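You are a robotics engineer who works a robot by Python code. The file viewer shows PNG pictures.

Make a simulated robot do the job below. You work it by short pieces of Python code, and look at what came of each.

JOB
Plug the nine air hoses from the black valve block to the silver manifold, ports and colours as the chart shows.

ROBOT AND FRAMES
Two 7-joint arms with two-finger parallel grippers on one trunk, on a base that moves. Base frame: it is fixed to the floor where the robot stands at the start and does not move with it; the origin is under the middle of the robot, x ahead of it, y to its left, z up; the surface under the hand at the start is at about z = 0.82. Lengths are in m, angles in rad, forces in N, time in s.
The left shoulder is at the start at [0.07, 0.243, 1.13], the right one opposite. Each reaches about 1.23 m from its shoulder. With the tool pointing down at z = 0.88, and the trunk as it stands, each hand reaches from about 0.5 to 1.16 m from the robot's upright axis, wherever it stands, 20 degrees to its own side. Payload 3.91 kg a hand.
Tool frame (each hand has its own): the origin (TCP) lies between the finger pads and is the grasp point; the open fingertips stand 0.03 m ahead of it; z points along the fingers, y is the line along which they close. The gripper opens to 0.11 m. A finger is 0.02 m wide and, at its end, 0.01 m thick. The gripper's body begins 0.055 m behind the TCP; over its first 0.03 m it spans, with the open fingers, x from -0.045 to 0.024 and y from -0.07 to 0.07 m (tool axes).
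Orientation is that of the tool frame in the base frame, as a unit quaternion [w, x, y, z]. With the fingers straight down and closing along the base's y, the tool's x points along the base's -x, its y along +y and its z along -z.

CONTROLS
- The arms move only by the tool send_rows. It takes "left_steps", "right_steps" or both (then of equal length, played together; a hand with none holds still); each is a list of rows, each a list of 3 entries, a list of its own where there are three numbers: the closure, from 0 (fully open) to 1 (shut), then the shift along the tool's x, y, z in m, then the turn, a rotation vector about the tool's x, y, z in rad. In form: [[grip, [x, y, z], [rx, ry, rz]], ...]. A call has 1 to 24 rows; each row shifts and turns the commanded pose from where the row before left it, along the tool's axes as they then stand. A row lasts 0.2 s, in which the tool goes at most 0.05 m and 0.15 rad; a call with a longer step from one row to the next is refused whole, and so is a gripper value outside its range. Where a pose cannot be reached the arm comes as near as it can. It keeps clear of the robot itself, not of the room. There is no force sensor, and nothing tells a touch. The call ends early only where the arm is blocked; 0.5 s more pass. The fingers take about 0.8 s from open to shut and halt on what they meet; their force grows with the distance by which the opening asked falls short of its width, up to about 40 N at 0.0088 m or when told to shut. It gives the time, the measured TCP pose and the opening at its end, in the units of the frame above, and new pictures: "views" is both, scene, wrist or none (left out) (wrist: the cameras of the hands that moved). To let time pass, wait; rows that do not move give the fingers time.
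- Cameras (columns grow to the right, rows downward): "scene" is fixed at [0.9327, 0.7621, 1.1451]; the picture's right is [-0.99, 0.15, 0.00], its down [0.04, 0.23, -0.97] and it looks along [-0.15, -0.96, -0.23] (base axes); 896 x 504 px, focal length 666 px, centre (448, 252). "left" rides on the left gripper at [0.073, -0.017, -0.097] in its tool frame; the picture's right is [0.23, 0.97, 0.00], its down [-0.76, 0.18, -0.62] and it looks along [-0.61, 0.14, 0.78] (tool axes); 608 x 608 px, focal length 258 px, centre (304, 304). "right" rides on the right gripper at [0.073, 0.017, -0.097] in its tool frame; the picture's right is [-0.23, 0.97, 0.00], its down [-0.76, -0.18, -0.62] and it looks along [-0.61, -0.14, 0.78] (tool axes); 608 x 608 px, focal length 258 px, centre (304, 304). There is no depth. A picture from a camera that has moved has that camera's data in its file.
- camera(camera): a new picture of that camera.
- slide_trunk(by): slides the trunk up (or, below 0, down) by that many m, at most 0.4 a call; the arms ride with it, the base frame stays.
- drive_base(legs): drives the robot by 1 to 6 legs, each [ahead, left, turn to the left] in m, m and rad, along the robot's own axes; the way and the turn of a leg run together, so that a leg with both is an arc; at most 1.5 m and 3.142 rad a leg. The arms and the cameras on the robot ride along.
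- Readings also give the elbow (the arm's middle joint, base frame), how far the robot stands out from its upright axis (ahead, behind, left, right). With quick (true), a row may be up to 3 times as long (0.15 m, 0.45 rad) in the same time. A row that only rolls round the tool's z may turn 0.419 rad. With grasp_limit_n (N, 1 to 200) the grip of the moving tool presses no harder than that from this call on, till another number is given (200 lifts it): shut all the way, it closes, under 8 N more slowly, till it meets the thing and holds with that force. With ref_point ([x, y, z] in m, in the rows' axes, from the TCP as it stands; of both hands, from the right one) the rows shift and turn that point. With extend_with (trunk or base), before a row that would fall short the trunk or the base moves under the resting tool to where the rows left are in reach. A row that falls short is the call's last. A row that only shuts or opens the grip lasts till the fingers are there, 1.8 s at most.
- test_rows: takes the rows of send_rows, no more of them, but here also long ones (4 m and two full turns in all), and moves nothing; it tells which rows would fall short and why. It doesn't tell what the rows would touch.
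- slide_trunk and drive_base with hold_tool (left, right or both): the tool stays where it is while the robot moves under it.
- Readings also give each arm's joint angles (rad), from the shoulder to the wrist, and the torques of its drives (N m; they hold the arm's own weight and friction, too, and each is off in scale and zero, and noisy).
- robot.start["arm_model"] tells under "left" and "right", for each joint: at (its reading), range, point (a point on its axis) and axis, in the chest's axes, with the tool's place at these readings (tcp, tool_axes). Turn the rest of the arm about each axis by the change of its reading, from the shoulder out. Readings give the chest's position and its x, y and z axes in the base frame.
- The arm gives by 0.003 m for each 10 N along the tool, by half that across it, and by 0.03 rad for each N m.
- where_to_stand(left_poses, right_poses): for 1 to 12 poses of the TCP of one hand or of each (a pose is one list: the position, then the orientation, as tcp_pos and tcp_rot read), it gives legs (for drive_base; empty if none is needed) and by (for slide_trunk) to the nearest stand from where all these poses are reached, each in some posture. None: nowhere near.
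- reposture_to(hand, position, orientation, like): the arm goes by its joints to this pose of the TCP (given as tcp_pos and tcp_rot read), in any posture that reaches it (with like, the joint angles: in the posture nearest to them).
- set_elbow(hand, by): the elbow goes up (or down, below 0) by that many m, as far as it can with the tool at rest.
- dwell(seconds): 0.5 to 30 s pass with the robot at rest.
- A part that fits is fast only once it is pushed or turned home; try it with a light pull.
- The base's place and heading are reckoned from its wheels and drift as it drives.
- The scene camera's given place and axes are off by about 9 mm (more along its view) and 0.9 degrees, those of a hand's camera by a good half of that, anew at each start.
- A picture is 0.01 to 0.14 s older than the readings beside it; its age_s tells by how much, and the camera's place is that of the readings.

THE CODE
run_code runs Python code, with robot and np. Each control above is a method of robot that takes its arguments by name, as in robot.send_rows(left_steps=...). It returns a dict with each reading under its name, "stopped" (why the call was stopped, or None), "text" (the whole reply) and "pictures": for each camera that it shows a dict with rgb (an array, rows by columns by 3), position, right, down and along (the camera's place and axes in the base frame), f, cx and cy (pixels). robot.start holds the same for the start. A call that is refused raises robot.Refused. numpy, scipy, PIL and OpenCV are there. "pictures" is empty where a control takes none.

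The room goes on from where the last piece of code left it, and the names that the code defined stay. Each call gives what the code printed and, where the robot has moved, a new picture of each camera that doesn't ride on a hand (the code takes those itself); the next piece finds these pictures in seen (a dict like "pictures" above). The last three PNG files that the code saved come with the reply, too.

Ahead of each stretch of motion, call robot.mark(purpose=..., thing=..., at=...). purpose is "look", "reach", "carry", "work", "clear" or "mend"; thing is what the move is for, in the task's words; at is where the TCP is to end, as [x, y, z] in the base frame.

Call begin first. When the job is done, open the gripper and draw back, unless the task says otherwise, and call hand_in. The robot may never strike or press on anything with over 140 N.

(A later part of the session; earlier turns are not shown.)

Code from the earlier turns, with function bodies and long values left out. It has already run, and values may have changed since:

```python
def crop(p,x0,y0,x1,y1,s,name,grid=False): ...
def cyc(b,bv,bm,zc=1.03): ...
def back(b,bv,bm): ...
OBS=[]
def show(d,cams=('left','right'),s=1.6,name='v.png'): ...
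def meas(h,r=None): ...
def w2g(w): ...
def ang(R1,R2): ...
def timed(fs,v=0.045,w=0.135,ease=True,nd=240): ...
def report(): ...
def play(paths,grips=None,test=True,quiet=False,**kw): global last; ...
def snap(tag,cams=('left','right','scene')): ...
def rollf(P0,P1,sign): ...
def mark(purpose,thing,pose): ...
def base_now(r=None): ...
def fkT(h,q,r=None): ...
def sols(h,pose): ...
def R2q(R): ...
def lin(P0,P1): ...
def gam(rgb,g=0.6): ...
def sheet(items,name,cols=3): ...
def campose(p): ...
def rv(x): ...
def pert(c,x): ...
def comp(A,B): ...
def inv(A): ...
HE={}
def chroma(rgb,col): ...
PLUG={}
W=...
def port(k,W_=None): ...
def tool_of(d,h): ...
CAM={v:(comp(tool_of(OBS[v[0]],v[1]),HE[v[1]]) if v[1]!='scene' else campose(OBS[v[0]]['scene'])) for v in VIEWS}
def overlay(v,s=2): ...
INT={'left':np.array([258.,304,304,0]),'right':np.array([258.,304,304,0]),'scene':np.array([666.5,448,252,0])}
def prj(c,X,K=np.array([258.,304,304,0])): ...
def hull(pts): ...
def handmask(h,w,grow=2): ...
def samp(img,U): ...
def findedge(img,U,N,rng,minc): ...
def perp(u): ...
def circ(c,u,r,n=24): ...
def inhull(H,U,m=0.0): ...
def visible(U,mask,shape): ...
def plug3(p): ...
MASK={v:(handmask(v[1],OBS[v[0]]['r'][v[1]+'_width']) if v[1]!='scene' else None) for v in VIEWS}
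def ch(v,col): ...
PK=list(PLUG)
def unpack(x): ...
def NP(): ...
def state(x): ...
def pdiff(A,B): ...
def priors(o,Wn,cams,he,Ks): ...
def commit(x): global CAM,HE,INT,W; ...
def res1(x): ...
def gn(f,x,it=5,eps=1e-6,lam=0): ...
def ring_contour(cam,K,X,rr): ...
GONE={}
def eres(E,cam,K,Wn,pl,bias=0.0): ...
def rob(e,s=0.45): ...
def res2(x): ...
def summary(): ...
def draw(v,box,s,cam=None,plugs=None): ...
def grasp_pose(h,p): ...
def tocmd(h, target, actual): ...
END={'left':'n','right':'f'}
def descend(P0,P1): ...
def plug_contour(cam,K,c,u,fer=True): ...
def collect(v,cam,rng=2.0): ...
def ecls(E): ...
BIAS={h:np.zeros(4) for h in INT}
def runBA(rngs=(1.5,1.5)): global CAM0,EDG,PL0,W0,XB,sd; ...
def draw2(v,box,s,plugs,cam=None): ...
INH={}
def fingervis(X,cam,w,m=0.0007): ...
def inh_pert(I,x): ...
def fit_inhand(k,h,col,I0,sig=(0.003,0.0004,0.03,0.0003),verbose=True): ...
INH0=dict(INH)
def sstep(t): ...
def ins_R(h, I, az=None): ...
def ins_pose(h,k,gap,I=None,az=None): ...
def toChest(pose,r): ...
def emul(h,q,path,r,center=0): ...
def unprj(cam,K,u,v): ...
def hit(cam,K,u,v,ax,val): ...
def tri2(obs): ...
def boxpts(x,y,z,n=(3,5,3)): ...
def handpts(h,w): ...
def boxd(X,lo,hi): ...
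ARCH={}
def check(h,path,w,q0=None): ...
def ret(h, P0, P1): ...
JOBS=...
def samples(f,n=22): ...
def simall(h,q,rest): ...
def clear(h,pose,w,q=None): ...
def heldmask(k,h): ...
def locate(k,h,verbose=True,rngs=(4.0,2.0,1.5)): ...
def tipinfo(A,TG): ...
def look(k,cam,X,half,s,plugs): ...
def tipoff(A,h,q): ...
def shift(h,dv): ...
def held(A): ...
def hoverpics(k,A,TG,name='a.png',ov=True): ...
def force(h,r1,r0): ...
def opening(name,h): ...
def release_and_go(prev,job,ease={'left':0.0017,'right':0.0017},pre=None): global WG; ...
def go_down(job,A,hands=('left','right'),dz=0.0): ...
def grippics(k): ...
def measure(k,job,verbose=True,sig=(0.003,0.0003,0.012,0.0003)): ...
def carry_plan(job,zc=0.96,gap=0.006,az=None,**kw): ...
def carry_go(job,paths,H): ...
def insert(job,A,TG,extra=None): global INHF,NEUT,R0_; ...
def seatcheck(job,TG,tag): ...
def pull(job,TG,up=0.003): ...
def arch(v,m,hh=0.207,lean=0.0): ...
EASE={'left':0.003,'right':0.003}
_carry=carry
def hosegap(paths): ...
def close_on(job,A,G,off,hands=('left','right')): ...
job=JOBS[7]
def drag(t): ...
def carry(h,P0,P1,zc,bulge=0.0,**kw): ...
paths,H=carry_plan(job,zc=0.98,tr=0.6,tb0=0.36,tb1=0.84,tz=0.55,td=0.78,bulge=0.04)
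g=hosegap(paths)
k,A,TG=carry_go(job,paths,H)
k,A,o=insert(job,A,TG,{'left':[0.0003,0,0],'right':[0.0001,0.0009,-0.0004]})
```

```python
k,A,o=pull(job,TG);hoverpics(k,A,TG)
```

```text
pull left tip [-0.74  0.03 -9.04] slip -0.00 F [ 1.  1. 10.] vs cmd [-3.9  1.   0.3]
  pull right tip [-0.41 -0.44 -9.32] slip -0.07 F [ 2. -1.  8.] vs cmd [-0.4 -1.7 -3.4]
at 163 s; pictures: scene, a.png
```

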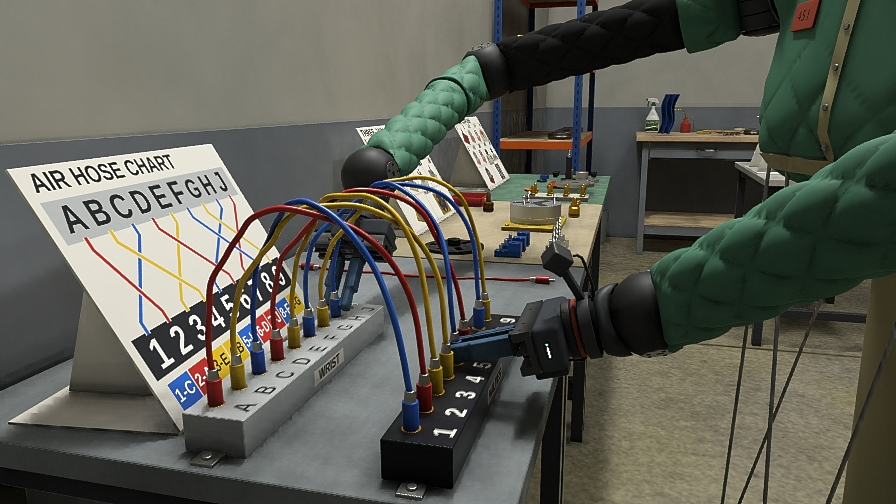

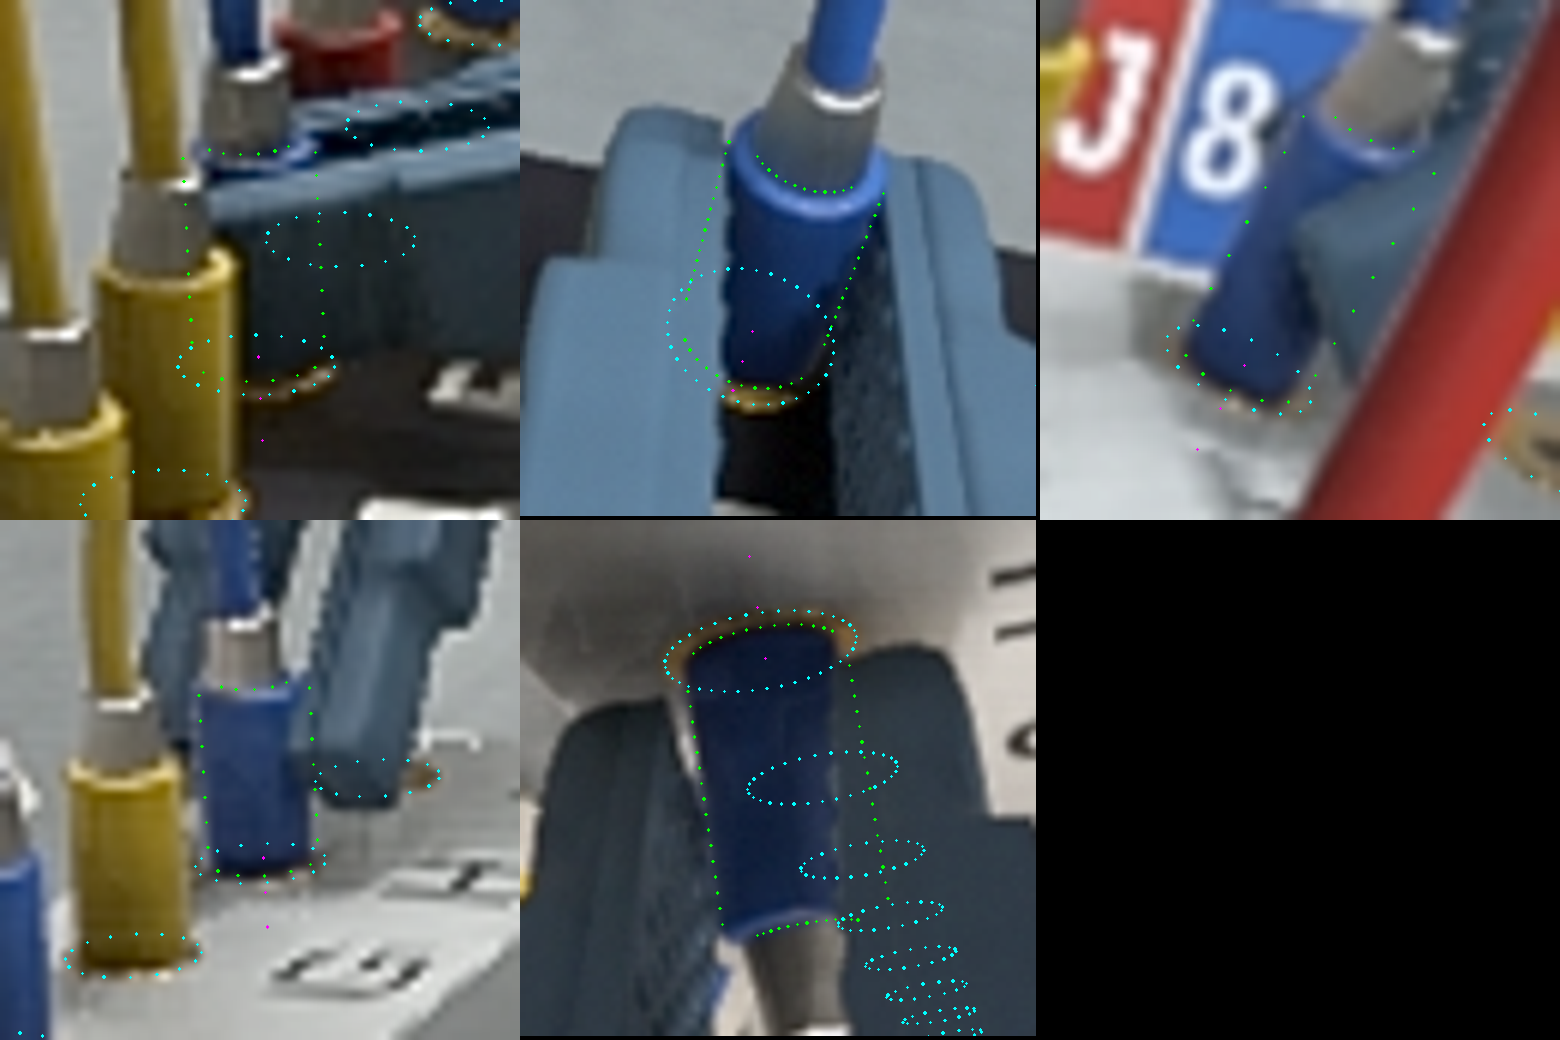

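```python
k=release_and_go(JOBS[7],JOBS[8],EASE);job=JOBS[8]
A={h:locate(k,h) for h in END}
sheet([draw((k,h),(240,170,370,330),5) for h in END],'a.png',2)
```

```text
left {'table': 32, 'blocks': 61, 'chart': 275, 'wall': 425, 'others': 140, 'arch': 88, 'jm': (4, 0.17), 'q2max': 1.03, 'dq': 0.18} [ 1.29  0.01 -1.78  1.71  1.51 -1.47 -1.81]
right {'table': 76, 'blocks': 75, 'chart': 73, 'wall': 93, 'others': 135, 'arch': 41, 'jm': (4, 0.58), 'q2max': 1.16, 'dq': 0.15} [ 1.44  0.9  -1.98  1.63  0.45 -0.95 -1.4 ]
opened 0.0265 0.0261
t 169.6 rows 20
  left gp [ 0.6864 -0.1013  0.874 ] err mm [-0.3  1.9  2.8] mrad [-3. -3.  2.] w 0.0265 q [ 1.3   0.03 -1.78  1.75  1.51 -1.46 -1.79] elb [0.59 0.37 1.18]
  right gp [ 1.1448 -0.0941  0.8776] err mm [-0.7 -1.1  0.9] mrad [-3. -3. -3.] w 0.0261 q [ 1.46  0.91 -1.99  1.66  0.44 -0.98 -1.39] elb [ 0.79 -0.49  1.27]
  left n 37 res 0.20 vs read [ 0.2 -1.2  0.1 -0.3  0.   0.2] bias 0.05 sd [0.57 0.16 0.68] vs cmd [-0.4  1.3  3.3 -2.9 -2.2  2.7]
  right n 38 res 0.10 vs read [ 1.1  0.   0.3  0.  -0.3 -0.1] bias -0.00 sd [0.28 0.16 0.84] vs cmd [ 0.3 -1.2  1.6 -2.1 -2.3 -2.1]
at 170 s; pictures: scene, a.png
```

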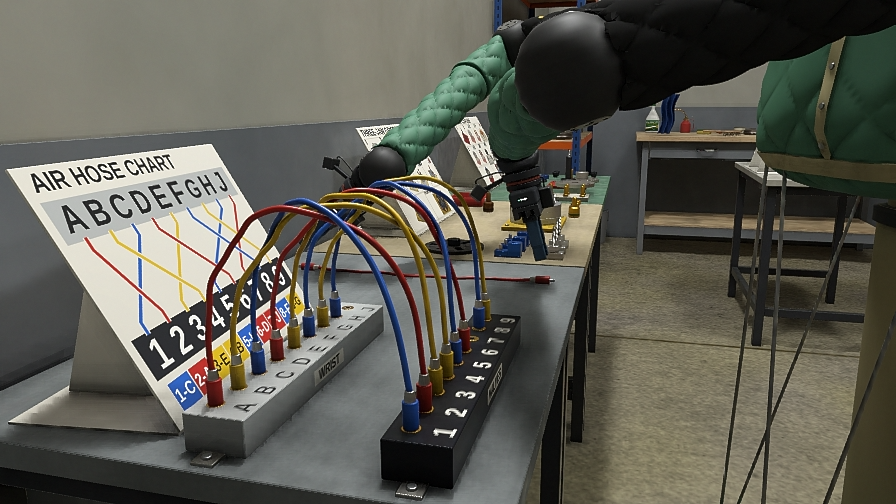

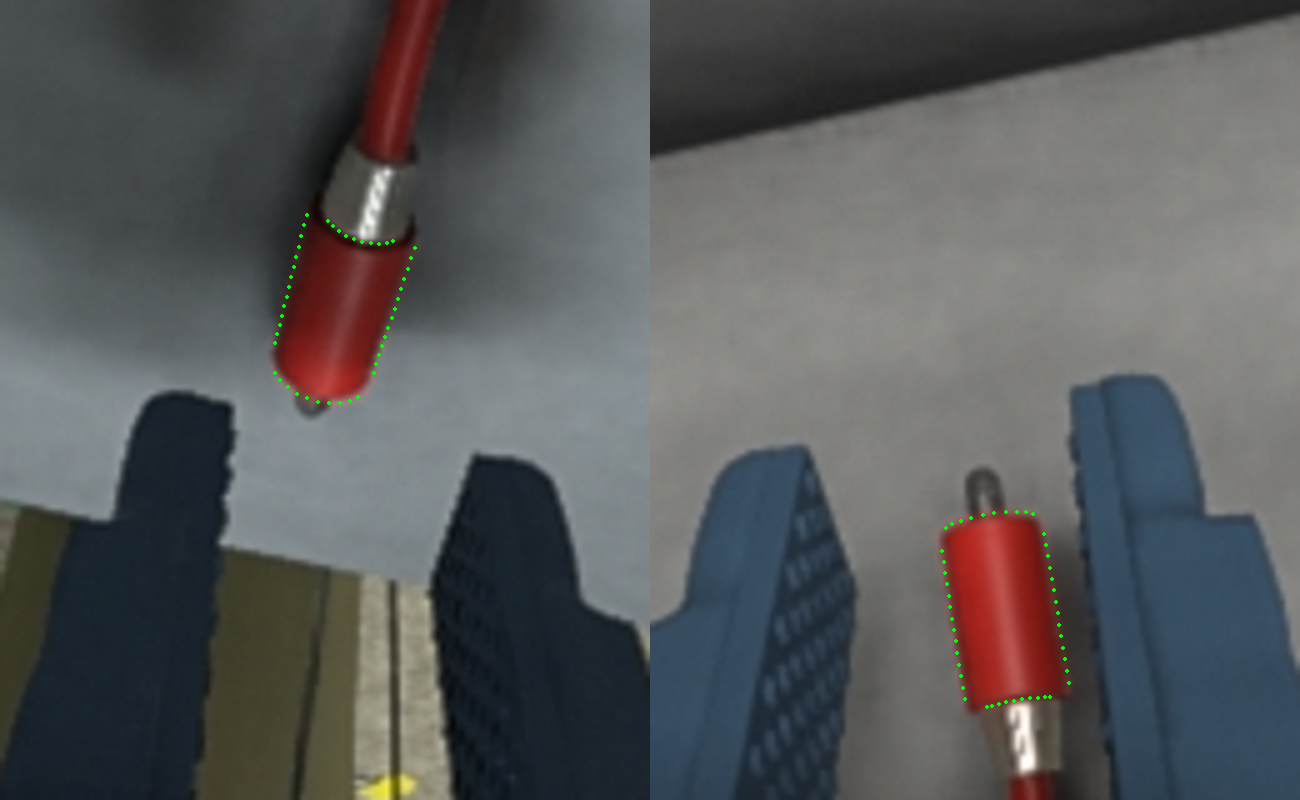

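```python
A,G,off=go_down(job,A)
k,A=close_on(job,A,G,off);grippics(k)
OFFI={'left':np.array([-0.0033,0.0012,0.0027]),'right':np.array([-0.0002,-0.0008,-0.0004])}
paths,H=carry_plan(job,zc=0.98,tr=0.62,tb0=0.28,tb1=0.84,tz=0.55,td=0.78,bulge=0.04)
g=hosegap(paths);print(g)
print([float(round(np.linalg.norm(PL_[0]+PL_[1]@INH['left'][0]-PR_[0]-PR_[1]@INH['right'][0]),3)) for PL_,PR_ in zip(paths['left'],paths['right'])])
```

```text
left n 33 res 0.22 vs read [-0.2 -0.2  0.4 -0.   0.1  0.1] bias 0.05 sd [0.66 0.14 0.56] vs cmd [ 1.   1.1  4.1  3.6 -1.1  6.3]
  right n 45 res 0.16 vs read [ 0.5  0.2  0.4  0.  -0.1 -0.3] bias 0.08 sd [0.31 0.13 0.77] vs cmd [-0.4 -1.2  2.2 -1.  -4.5  3.7]
left off [ 1.4 -0.2  0.8  6.5  1.2  3.6]
right off [-0.7 -0.1  0.1  1.1 -2.2  5.7]
widths [0.0134, 0.0133]
  left n 0 res -1.00 vs read [0. 0. 0. 0. 0. 0.] bias 0.00 sd [0.9 0.9 0.9] vs cmd [ 0.3  1.6  3.6  2.9 -2.1  6.3]
  right n 0 res -1.00 vs read [0. 0. 0. 0. 0. 0.] bias 0.00 sd [0.9 0.9 0.9] vs cmd [-0.8 -0.9  1.5 -0.5 -2.1  5.4]
  grip vs at [-0.7  0.5 -0.5] 0.25
left [-0.0019  0.0002  0.0266] [-0.9659 -0.0035  0.2589]
 inhand left ds,dn mm 1.50 -0.00 pitch 2 mrad dy 0.02 bias 0.02 n [2 6 0 7] res [-0.3, 0.09, -0.07] 0.27
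  grip vs at [-0.3  0.3 -0.6] 0.25
right [-0.0017  0.0002  0.0298] [0.6692 0.0075 0.743 ]
 inhand right ds,dn mm -0.23 0.03 pitch 2 mrad dy 0.27 bias -0.12 n [ 3 13  0 10] res [0.2, -0.1, -0.09] 0.22
left {'table': 45, 'blocks': 45, 'chart': 268, 'wall': 429, 'others': 132, 'arch': 68, 'jm': (3, 0.11), 'q2max': 0.78, 'dq': 0.16} [ 1.53  0.7  -2.44  2.12 -0.61 -1.16 -0.91]
right {'table': 46, 'blocks': 92, 'chart': 83, 'wall': 83, 'others': 135, 'arch': 69, 'jm': (3, 0.59), 'q2max': 1.07, 'dq': 0.25} [ 1.46  0.64 -1.95  1.65  1.61 -0.41 -0.24]
[342, 340, 340, 340, 341, 341, 342, 342, 336, 321, 298, 269, 235, 199, 161, 122, 85, 54, 51, 54, 47, 27, 13]
[0.464, 0.46, 0.454, 0.447, 0.439, 0.43, 0.419, 0.407, 0.394, 0.379, 0.364, 0.348, 0.332, 0.315, 0.294, 0.262, 0.242, 0.243, 0.246, 0.249, 0.236, 0.217, 0.212]
at 172 s; pictures: scene, a.png
```

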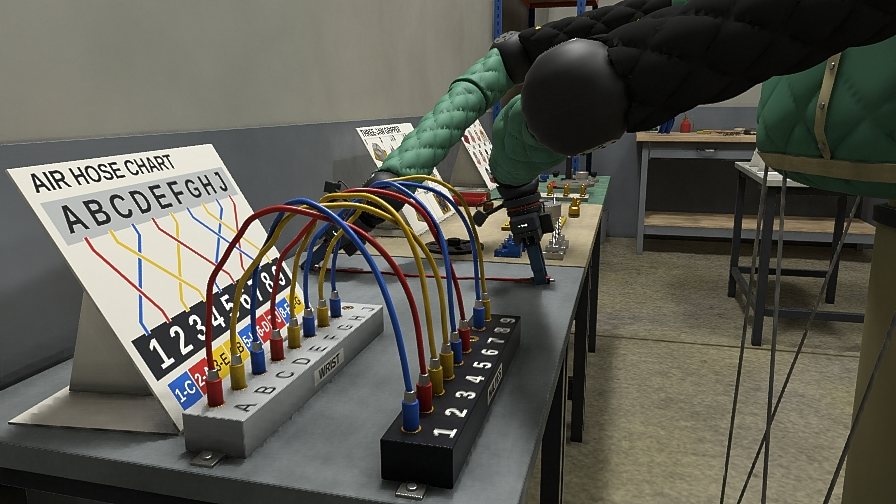

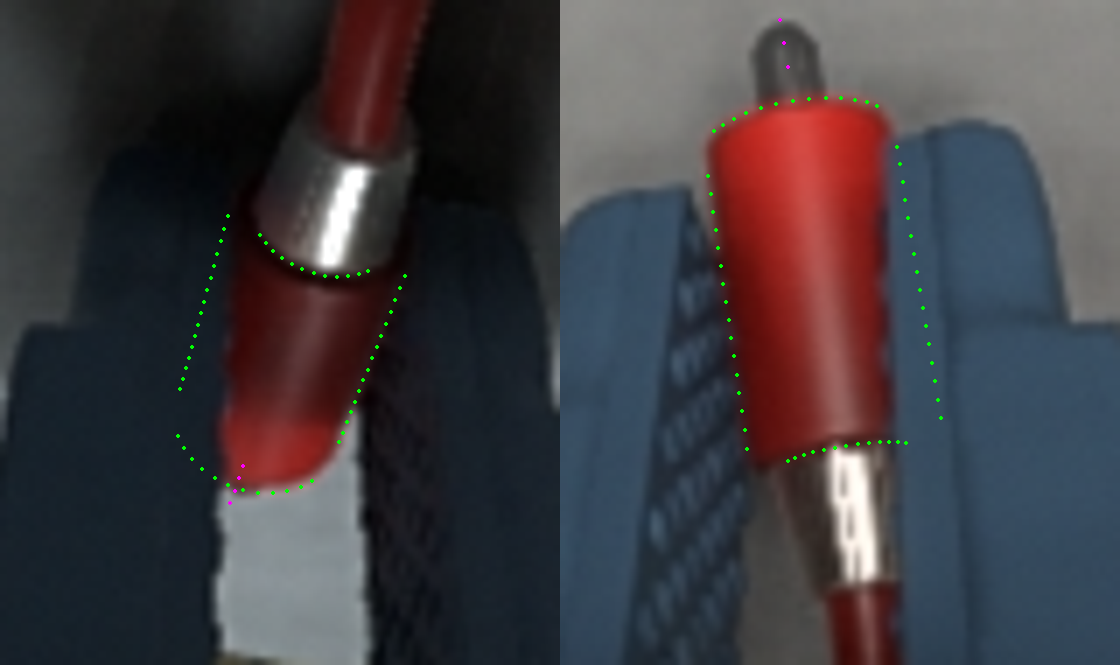

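```python
k,A,TG=carry_go(job,paths,H)
COL={}
for jb in JOBS: COL[jb[1]]=COL[jb[2]]=jb[0][0]
def locate2(k,h,keys):
    # as locate, but with the seated plugs as further landmarks
    v=(k,h);d=OBS[k];T0=tool_of(d,h);T=comp(CAM[v],inv(HE[h]));x=np.r_[pdiff(T,T0),0];K=INT[h];pl=np.array([PLUG[q] for q in PK]);mask=MASK[v]
    for rng in(3,2,1.5):
        cam=comp(T,HE[h]);E=collect(v,cam,rng);b=BIAS[h][ecls(E)];Xs=[];Ms=[];Ns=[];Bs=[]
        for q in keys:
            c=port(q)+[0,0,0.0137];u=np.array([0,0,-1.]);rad,ss,U,N,ty=plug_contour(cam,K,c,u);im=ch(v,COL[q]);ok=visible(U,mask,im.shape)&((ty==0)|(ty==3))
            M,g,st=findedge(im,U,N,rng,10);ok&=g
            Xs.append((c+W['r']*rad+W['L']*ss[:,None]*u)[ok]);Ms.append(M[ok]);Ns.append(N[ok]);Bs.append(np.full(ok.sum(),BIAS[h]['rby'.index(COL[q])]))
        Xs,Ms,Ns,Bs=map(np.concatenate,(Xs,Ms,Ns,Bs))
        e2=lambda x:((prj(comp(pert(T0,x),HE[h]),Xs,K)-Ms)*Ns).sum(1)-Bs-x[6]
        f=lambda x:np.r_[rob(eres(E,comp(pert(T0,x),HE[h]),K,W,pl,b)),rob(e2(x),0.7),x[:3]/0.0009,x[3:6]/0.0016,x[6]/0.3]
        x,s_,c_=gn(f,x,4);T=pert(T0,x)
    print(h,k,'n',len(E),len(Xs),'res %.2f'%(np.median(np.abs(e2(x)))*1.48),'change',np.round(pdiff(T,comp(CAM[v],inv(HE[h])))*1e3,2),'sd',np.round(s_[:3]*1e3,2))
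    return T
for i,d in enumerate(OBS):
    if d['tag'] in('hover y2','hover b2','hover y1','hover b1','hover r3'):
        T=locate2(i,'left',[q for q in '123456789' if GONE.get(q,1e9)<=i])
```

```text
t 177.5 rows 23
  left gp [0.7207 0.3197 0.8921] err mm [-0.3  1.4  4. ] mrad [0. 3. 1.] w 0.0134 q [ 1.33  0.84 -2.15  2.15 -0.61 -1.05 -1.13] elb [0.29 0.68 1.22]
  right gp [0.9212 0.2317 0.8924] err mm [ 1.6 -2.8  0.3] mrad [5. 0. 6.] w 0.0133 q [ 1.48  0.66 -1.96  1.67  1.61 -0.4  -0.24] elb [ 0.83 -0.36  1.27]
  left n 16 res 0.33 vs read [-0.6  0.  -1.1  0.3  0.9 -0.1] bias 0.01 sd [0.8  0.48 0.5 ] vs cmd [-0.8  1.8  4.1  0.4  3.5  2.3]
  right n 51 res 0.28 vs read [-0.2  0.3 -0.3 -0.6 -0.9 -0.4] bias 0.02 sd [0.13 0.35 0.2 ] vs cmd [ 0.8 -2.5  0.   4.3 -0.3  6. ]
 inhand left ds,dn mm 0.07 -0.05 pitch -7 mrad dy 0.06 bias -0.13 n [ 2  4  0 12] res [-0.14, -0.12, 0.01] 0.16
 inhand right ds,dn mm -0.80 0.06 pitch 2 mrad dy 0.27 bias -0.17 n [16 11  0  9] res [0.03, -0.05, -0.14] 0.29
  TIP left [2.45 0.57 7.21] axis [-11.   0.]
  TIP right [ 0.62 -1.19  7.23] axis [0. 2.]
left 35 n 170 129 res 0.43 change [-0.27  0.06 -0.07 -0.4  -0.5   0.69] sd [0.07 0.06 0.09]
left 41 n 138 50 res 0.53 change [ 0.05  0.16 -0.24 -0.06 -0.71 -0.8 ] sd [0.09 0.08 0.17]
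left 47 n 104 60 res 0.40 change [-0.15 -0.01  0.03 -0.17  0.1  -0.2 ] sd [0.11 0.08 0.2 ]
left 59 n 66 194 res 0.44 change [-0.42  0.16  0.23  1.06 -0.62 -0.22] sd [0.05 0.07 0.09]
left 65 n 16 192 res 0.53 change [-0.72 -0.22 -1.02 -0.49 -3.83 -0.85] sd [0.07 0.08 0.13]
at 178 s; pictures: scene, a.png
```

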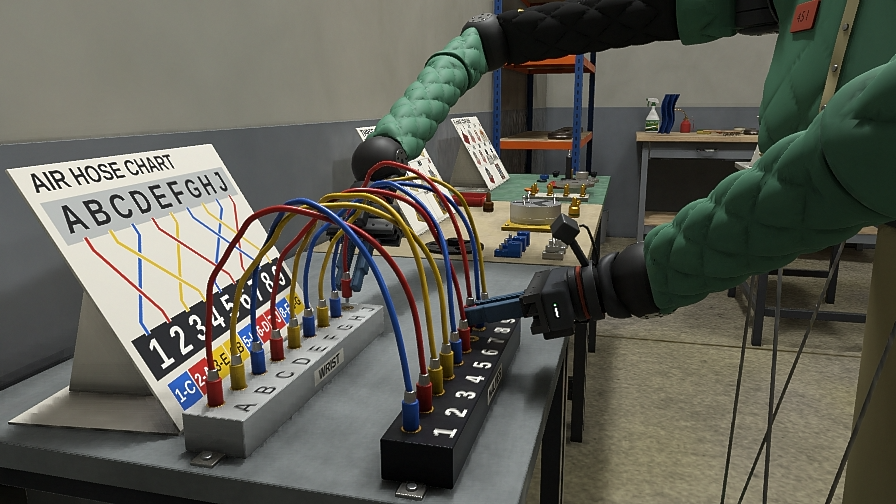

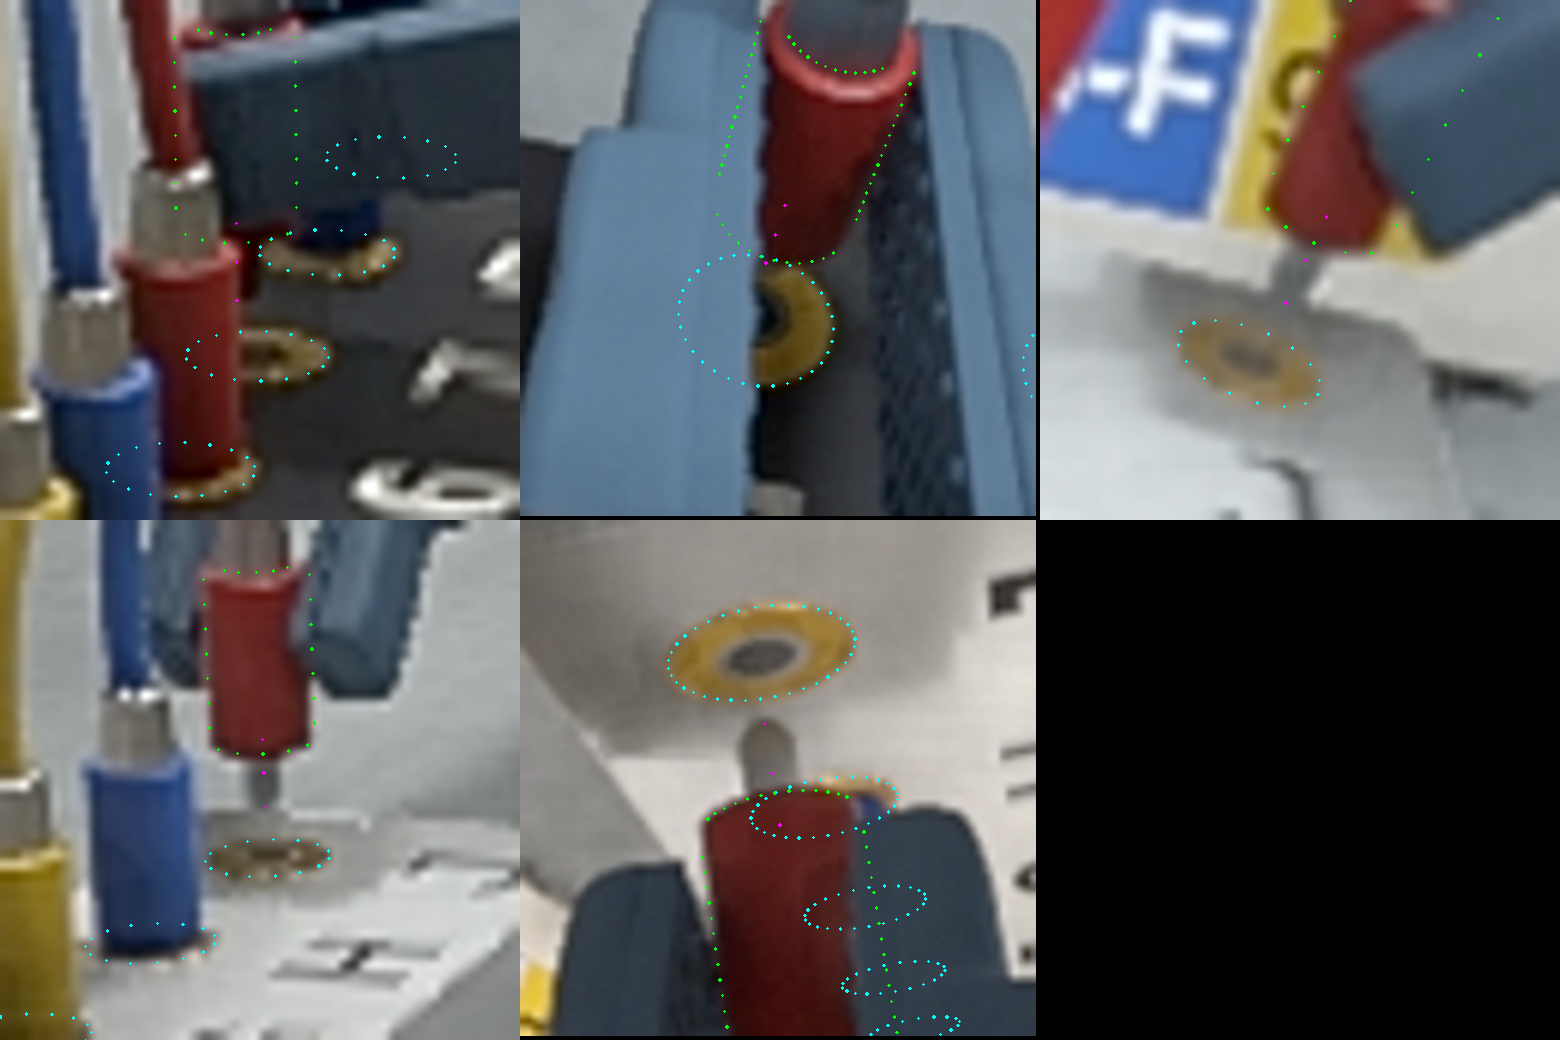

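```python
_locate=locate
def locate(k,h,verbose=True,rngs=(4.0,2.0,1.5)):
    T=_locate(k,h,verbose,rngs)
    if h=='left':
        T=locate2(k,h,[q for q in '123456789' if GONE.get(q,1e9)<=k]);CAM[k,h]=comp(T,HE[h])
    return T
A['left']=locate(k,'left',False)
print({h:tipoff(A,h,TG[h])*1e3 for h in END})
k,A,o=insert(job,A,TG)
hoverpics(k,A,TG)
```

```text
left 65 n 16 192 res 0.53 change [-0.72 -0.22 -1.02 -0.49 -3.83 -0.85] sd [0.07 0.08 0.13]
{'left': array([1.8502, 0.3132, 6.2775]), 'right': array([ 0.6155, -1.1884,  7.2273])}
left 66 n 11 199 res 0.56 change [-1.23  0.09 -0.88 -0.17 -4.14 -1.98] sd [0.07 0.07 0.11]
  in left tip [  0.19   0.3  -10.19] slip -0.22 F [ -1.  -6. -23.] vs cmd [-2.1  1.5 11.2]
  in right tip [-1.03  0.08 -9.17] slip 0.39 F [  3.   5. -32.] vs cmd [-0.4 -2.5 13.4]
at 179 s; pictures: scene, a.png
```

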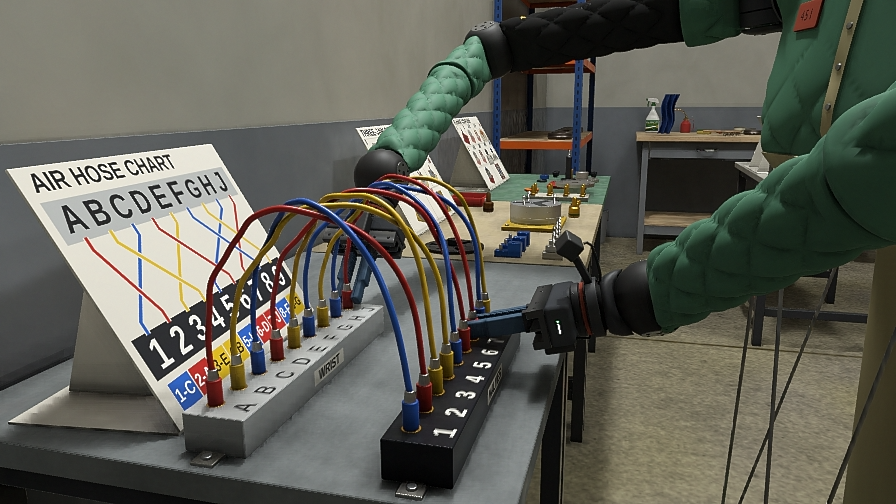

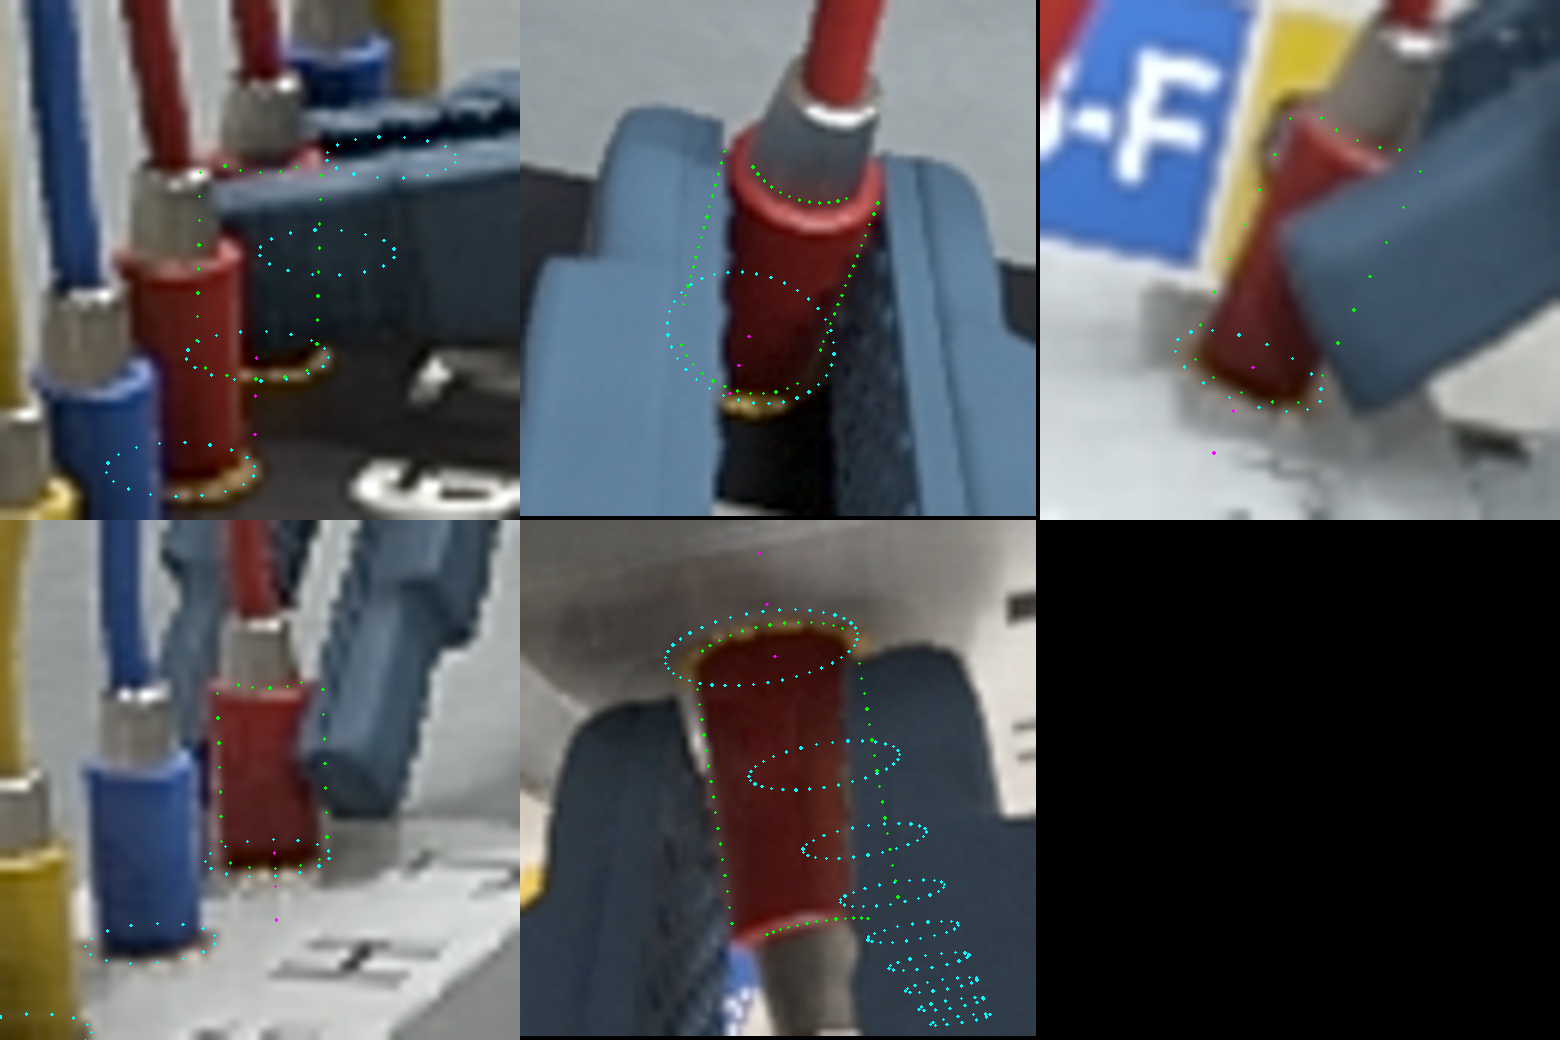

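```python
kin=k
k,A,o=pull(job,TG)
sheet([crop(gam(OBS[i][h]['rgb']),265,225,345,325,6,None) for h in END for i in(kin,k)],'a.png',4)
```

```text
left 67 n 11 195 res 0.57 change [-0.38  0.29 -1.25 -0.31 -4.21 -2.89] sd [0.07 0.07 0.11]
  pull left tip [ 0.07  0.31 -9.99] slip -0.21 F [-3. -1.  9.] vs cmd [-1.2  1.8 -0.8]
  pull right tip [-0.58  0.45 -9.34] slip -0.52 F [ 0. -2.  8.] vs cmd [-0.  -1.7 -3.2]
at 180 s; pictures: scene, a.png
```

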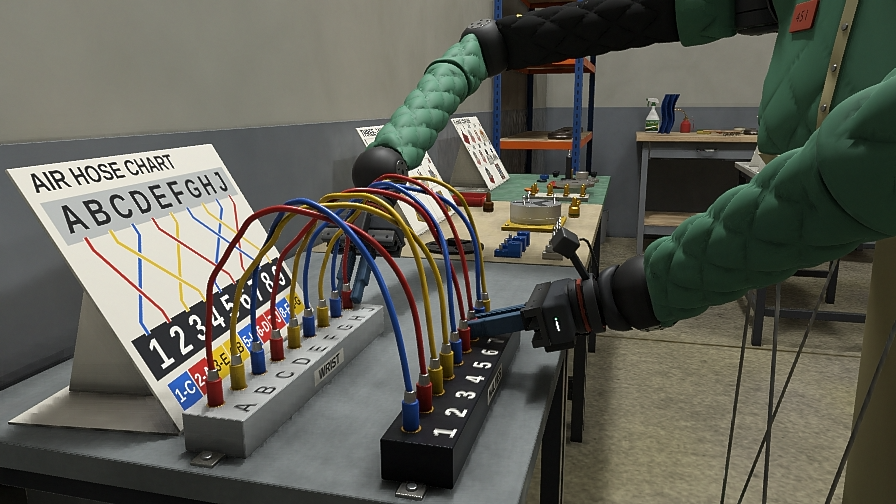

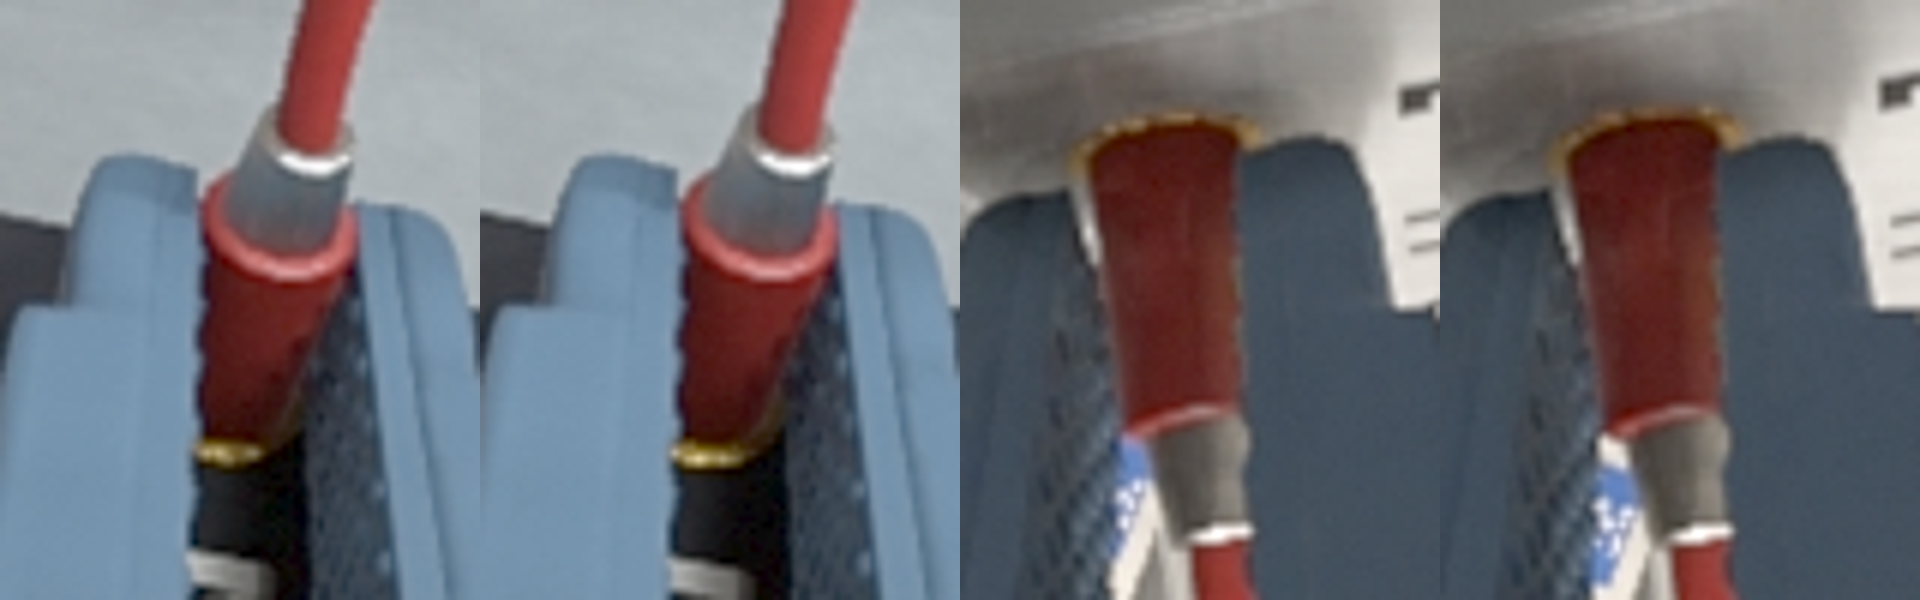

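```python
ARCH['7']=arch('7','J')
P0={h:shift(h,[0,0,-0.003]) for h in END}
def outL(t):
    return (P0['left'][0]+np.array([-0.14*np.sin(np.pi/2*t),0.07*sstep((t-0.3)/0.7),0.035*sstep((t-0.1)/0.9)]),P0['left'][1])
def outR(t):
    return (P0['right'][0]+np.array([-0.03*sstep((t-0.3)/0.7),-0.17*np.sin(np.pi/2*t),0.09*t]),P0['right'][1])
paths,tt=timed({'left':outL,'right':outR},v=0.03)
for h in END: print(h,check(h,paths[h],0.03)[0])
gr=[w2g(0.026+0.084*sstep((t-0.3)/0.6)) for t in tt];print(np.round(tt,2),np.round(gr,2))
mark('clear','red air hose 7-J',paths['left'][-1])
play({h:[P0[h]] for h in END},{h:w2g(0.026) for h in END},quiet=True)
GONE['7']=GONE['J']=len(OBS)
play(paths,{h:gr for h in END})
d=snap('final');k=len(OBS)-1;show(d)
crop(d['scene'],180,160,540,470,4.5,'b.png')
```

```text
left {'table': 30, 'blocks': 52, 'chart': 275, 'wall': 533, 'others': 550, 'arch': 78, 'jm': (4, 0.21), 'q2max': 1.15, 'dq': 0.06}
right {'table': 75, 'blocks': 89, 'chart': 73, 'wall': 273, 'others': 204, 'arch': 37, 'jm': (4, 0.56), 'q2max': 1.0, 'dq': 0.05}
[0.05 0.14 0.24 0.34 0.45 0.58 0.71 0.89 1.  ] [0.76 0.76 0.76 0.75 0.64 0.43 0.18 0.   0.  ]
t 184.4 rows 9
  left gp [0.5769 0.3888 0.914 ] err mm [-2.2  0.7  6.2] mrad [1. 1. 4.] w 0.1095 q [ 1.21  1.21 -2.12  2.32 -0.83 -0.91 -1.14] elb [0.09 0.71 1.23]
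  right gp [0.8879 0.0618 0.967 ] err mm [-1.2 -3.8  1.8] mrad [-1. -0.  5.] w 0.1095 q [ 1.56  1.   -1.96  1.97  1.63 -0.49 -0.33] elb [ 0.77 -0.54  1.31]
at 184 s; pictures: scene, v.png, b.png
```

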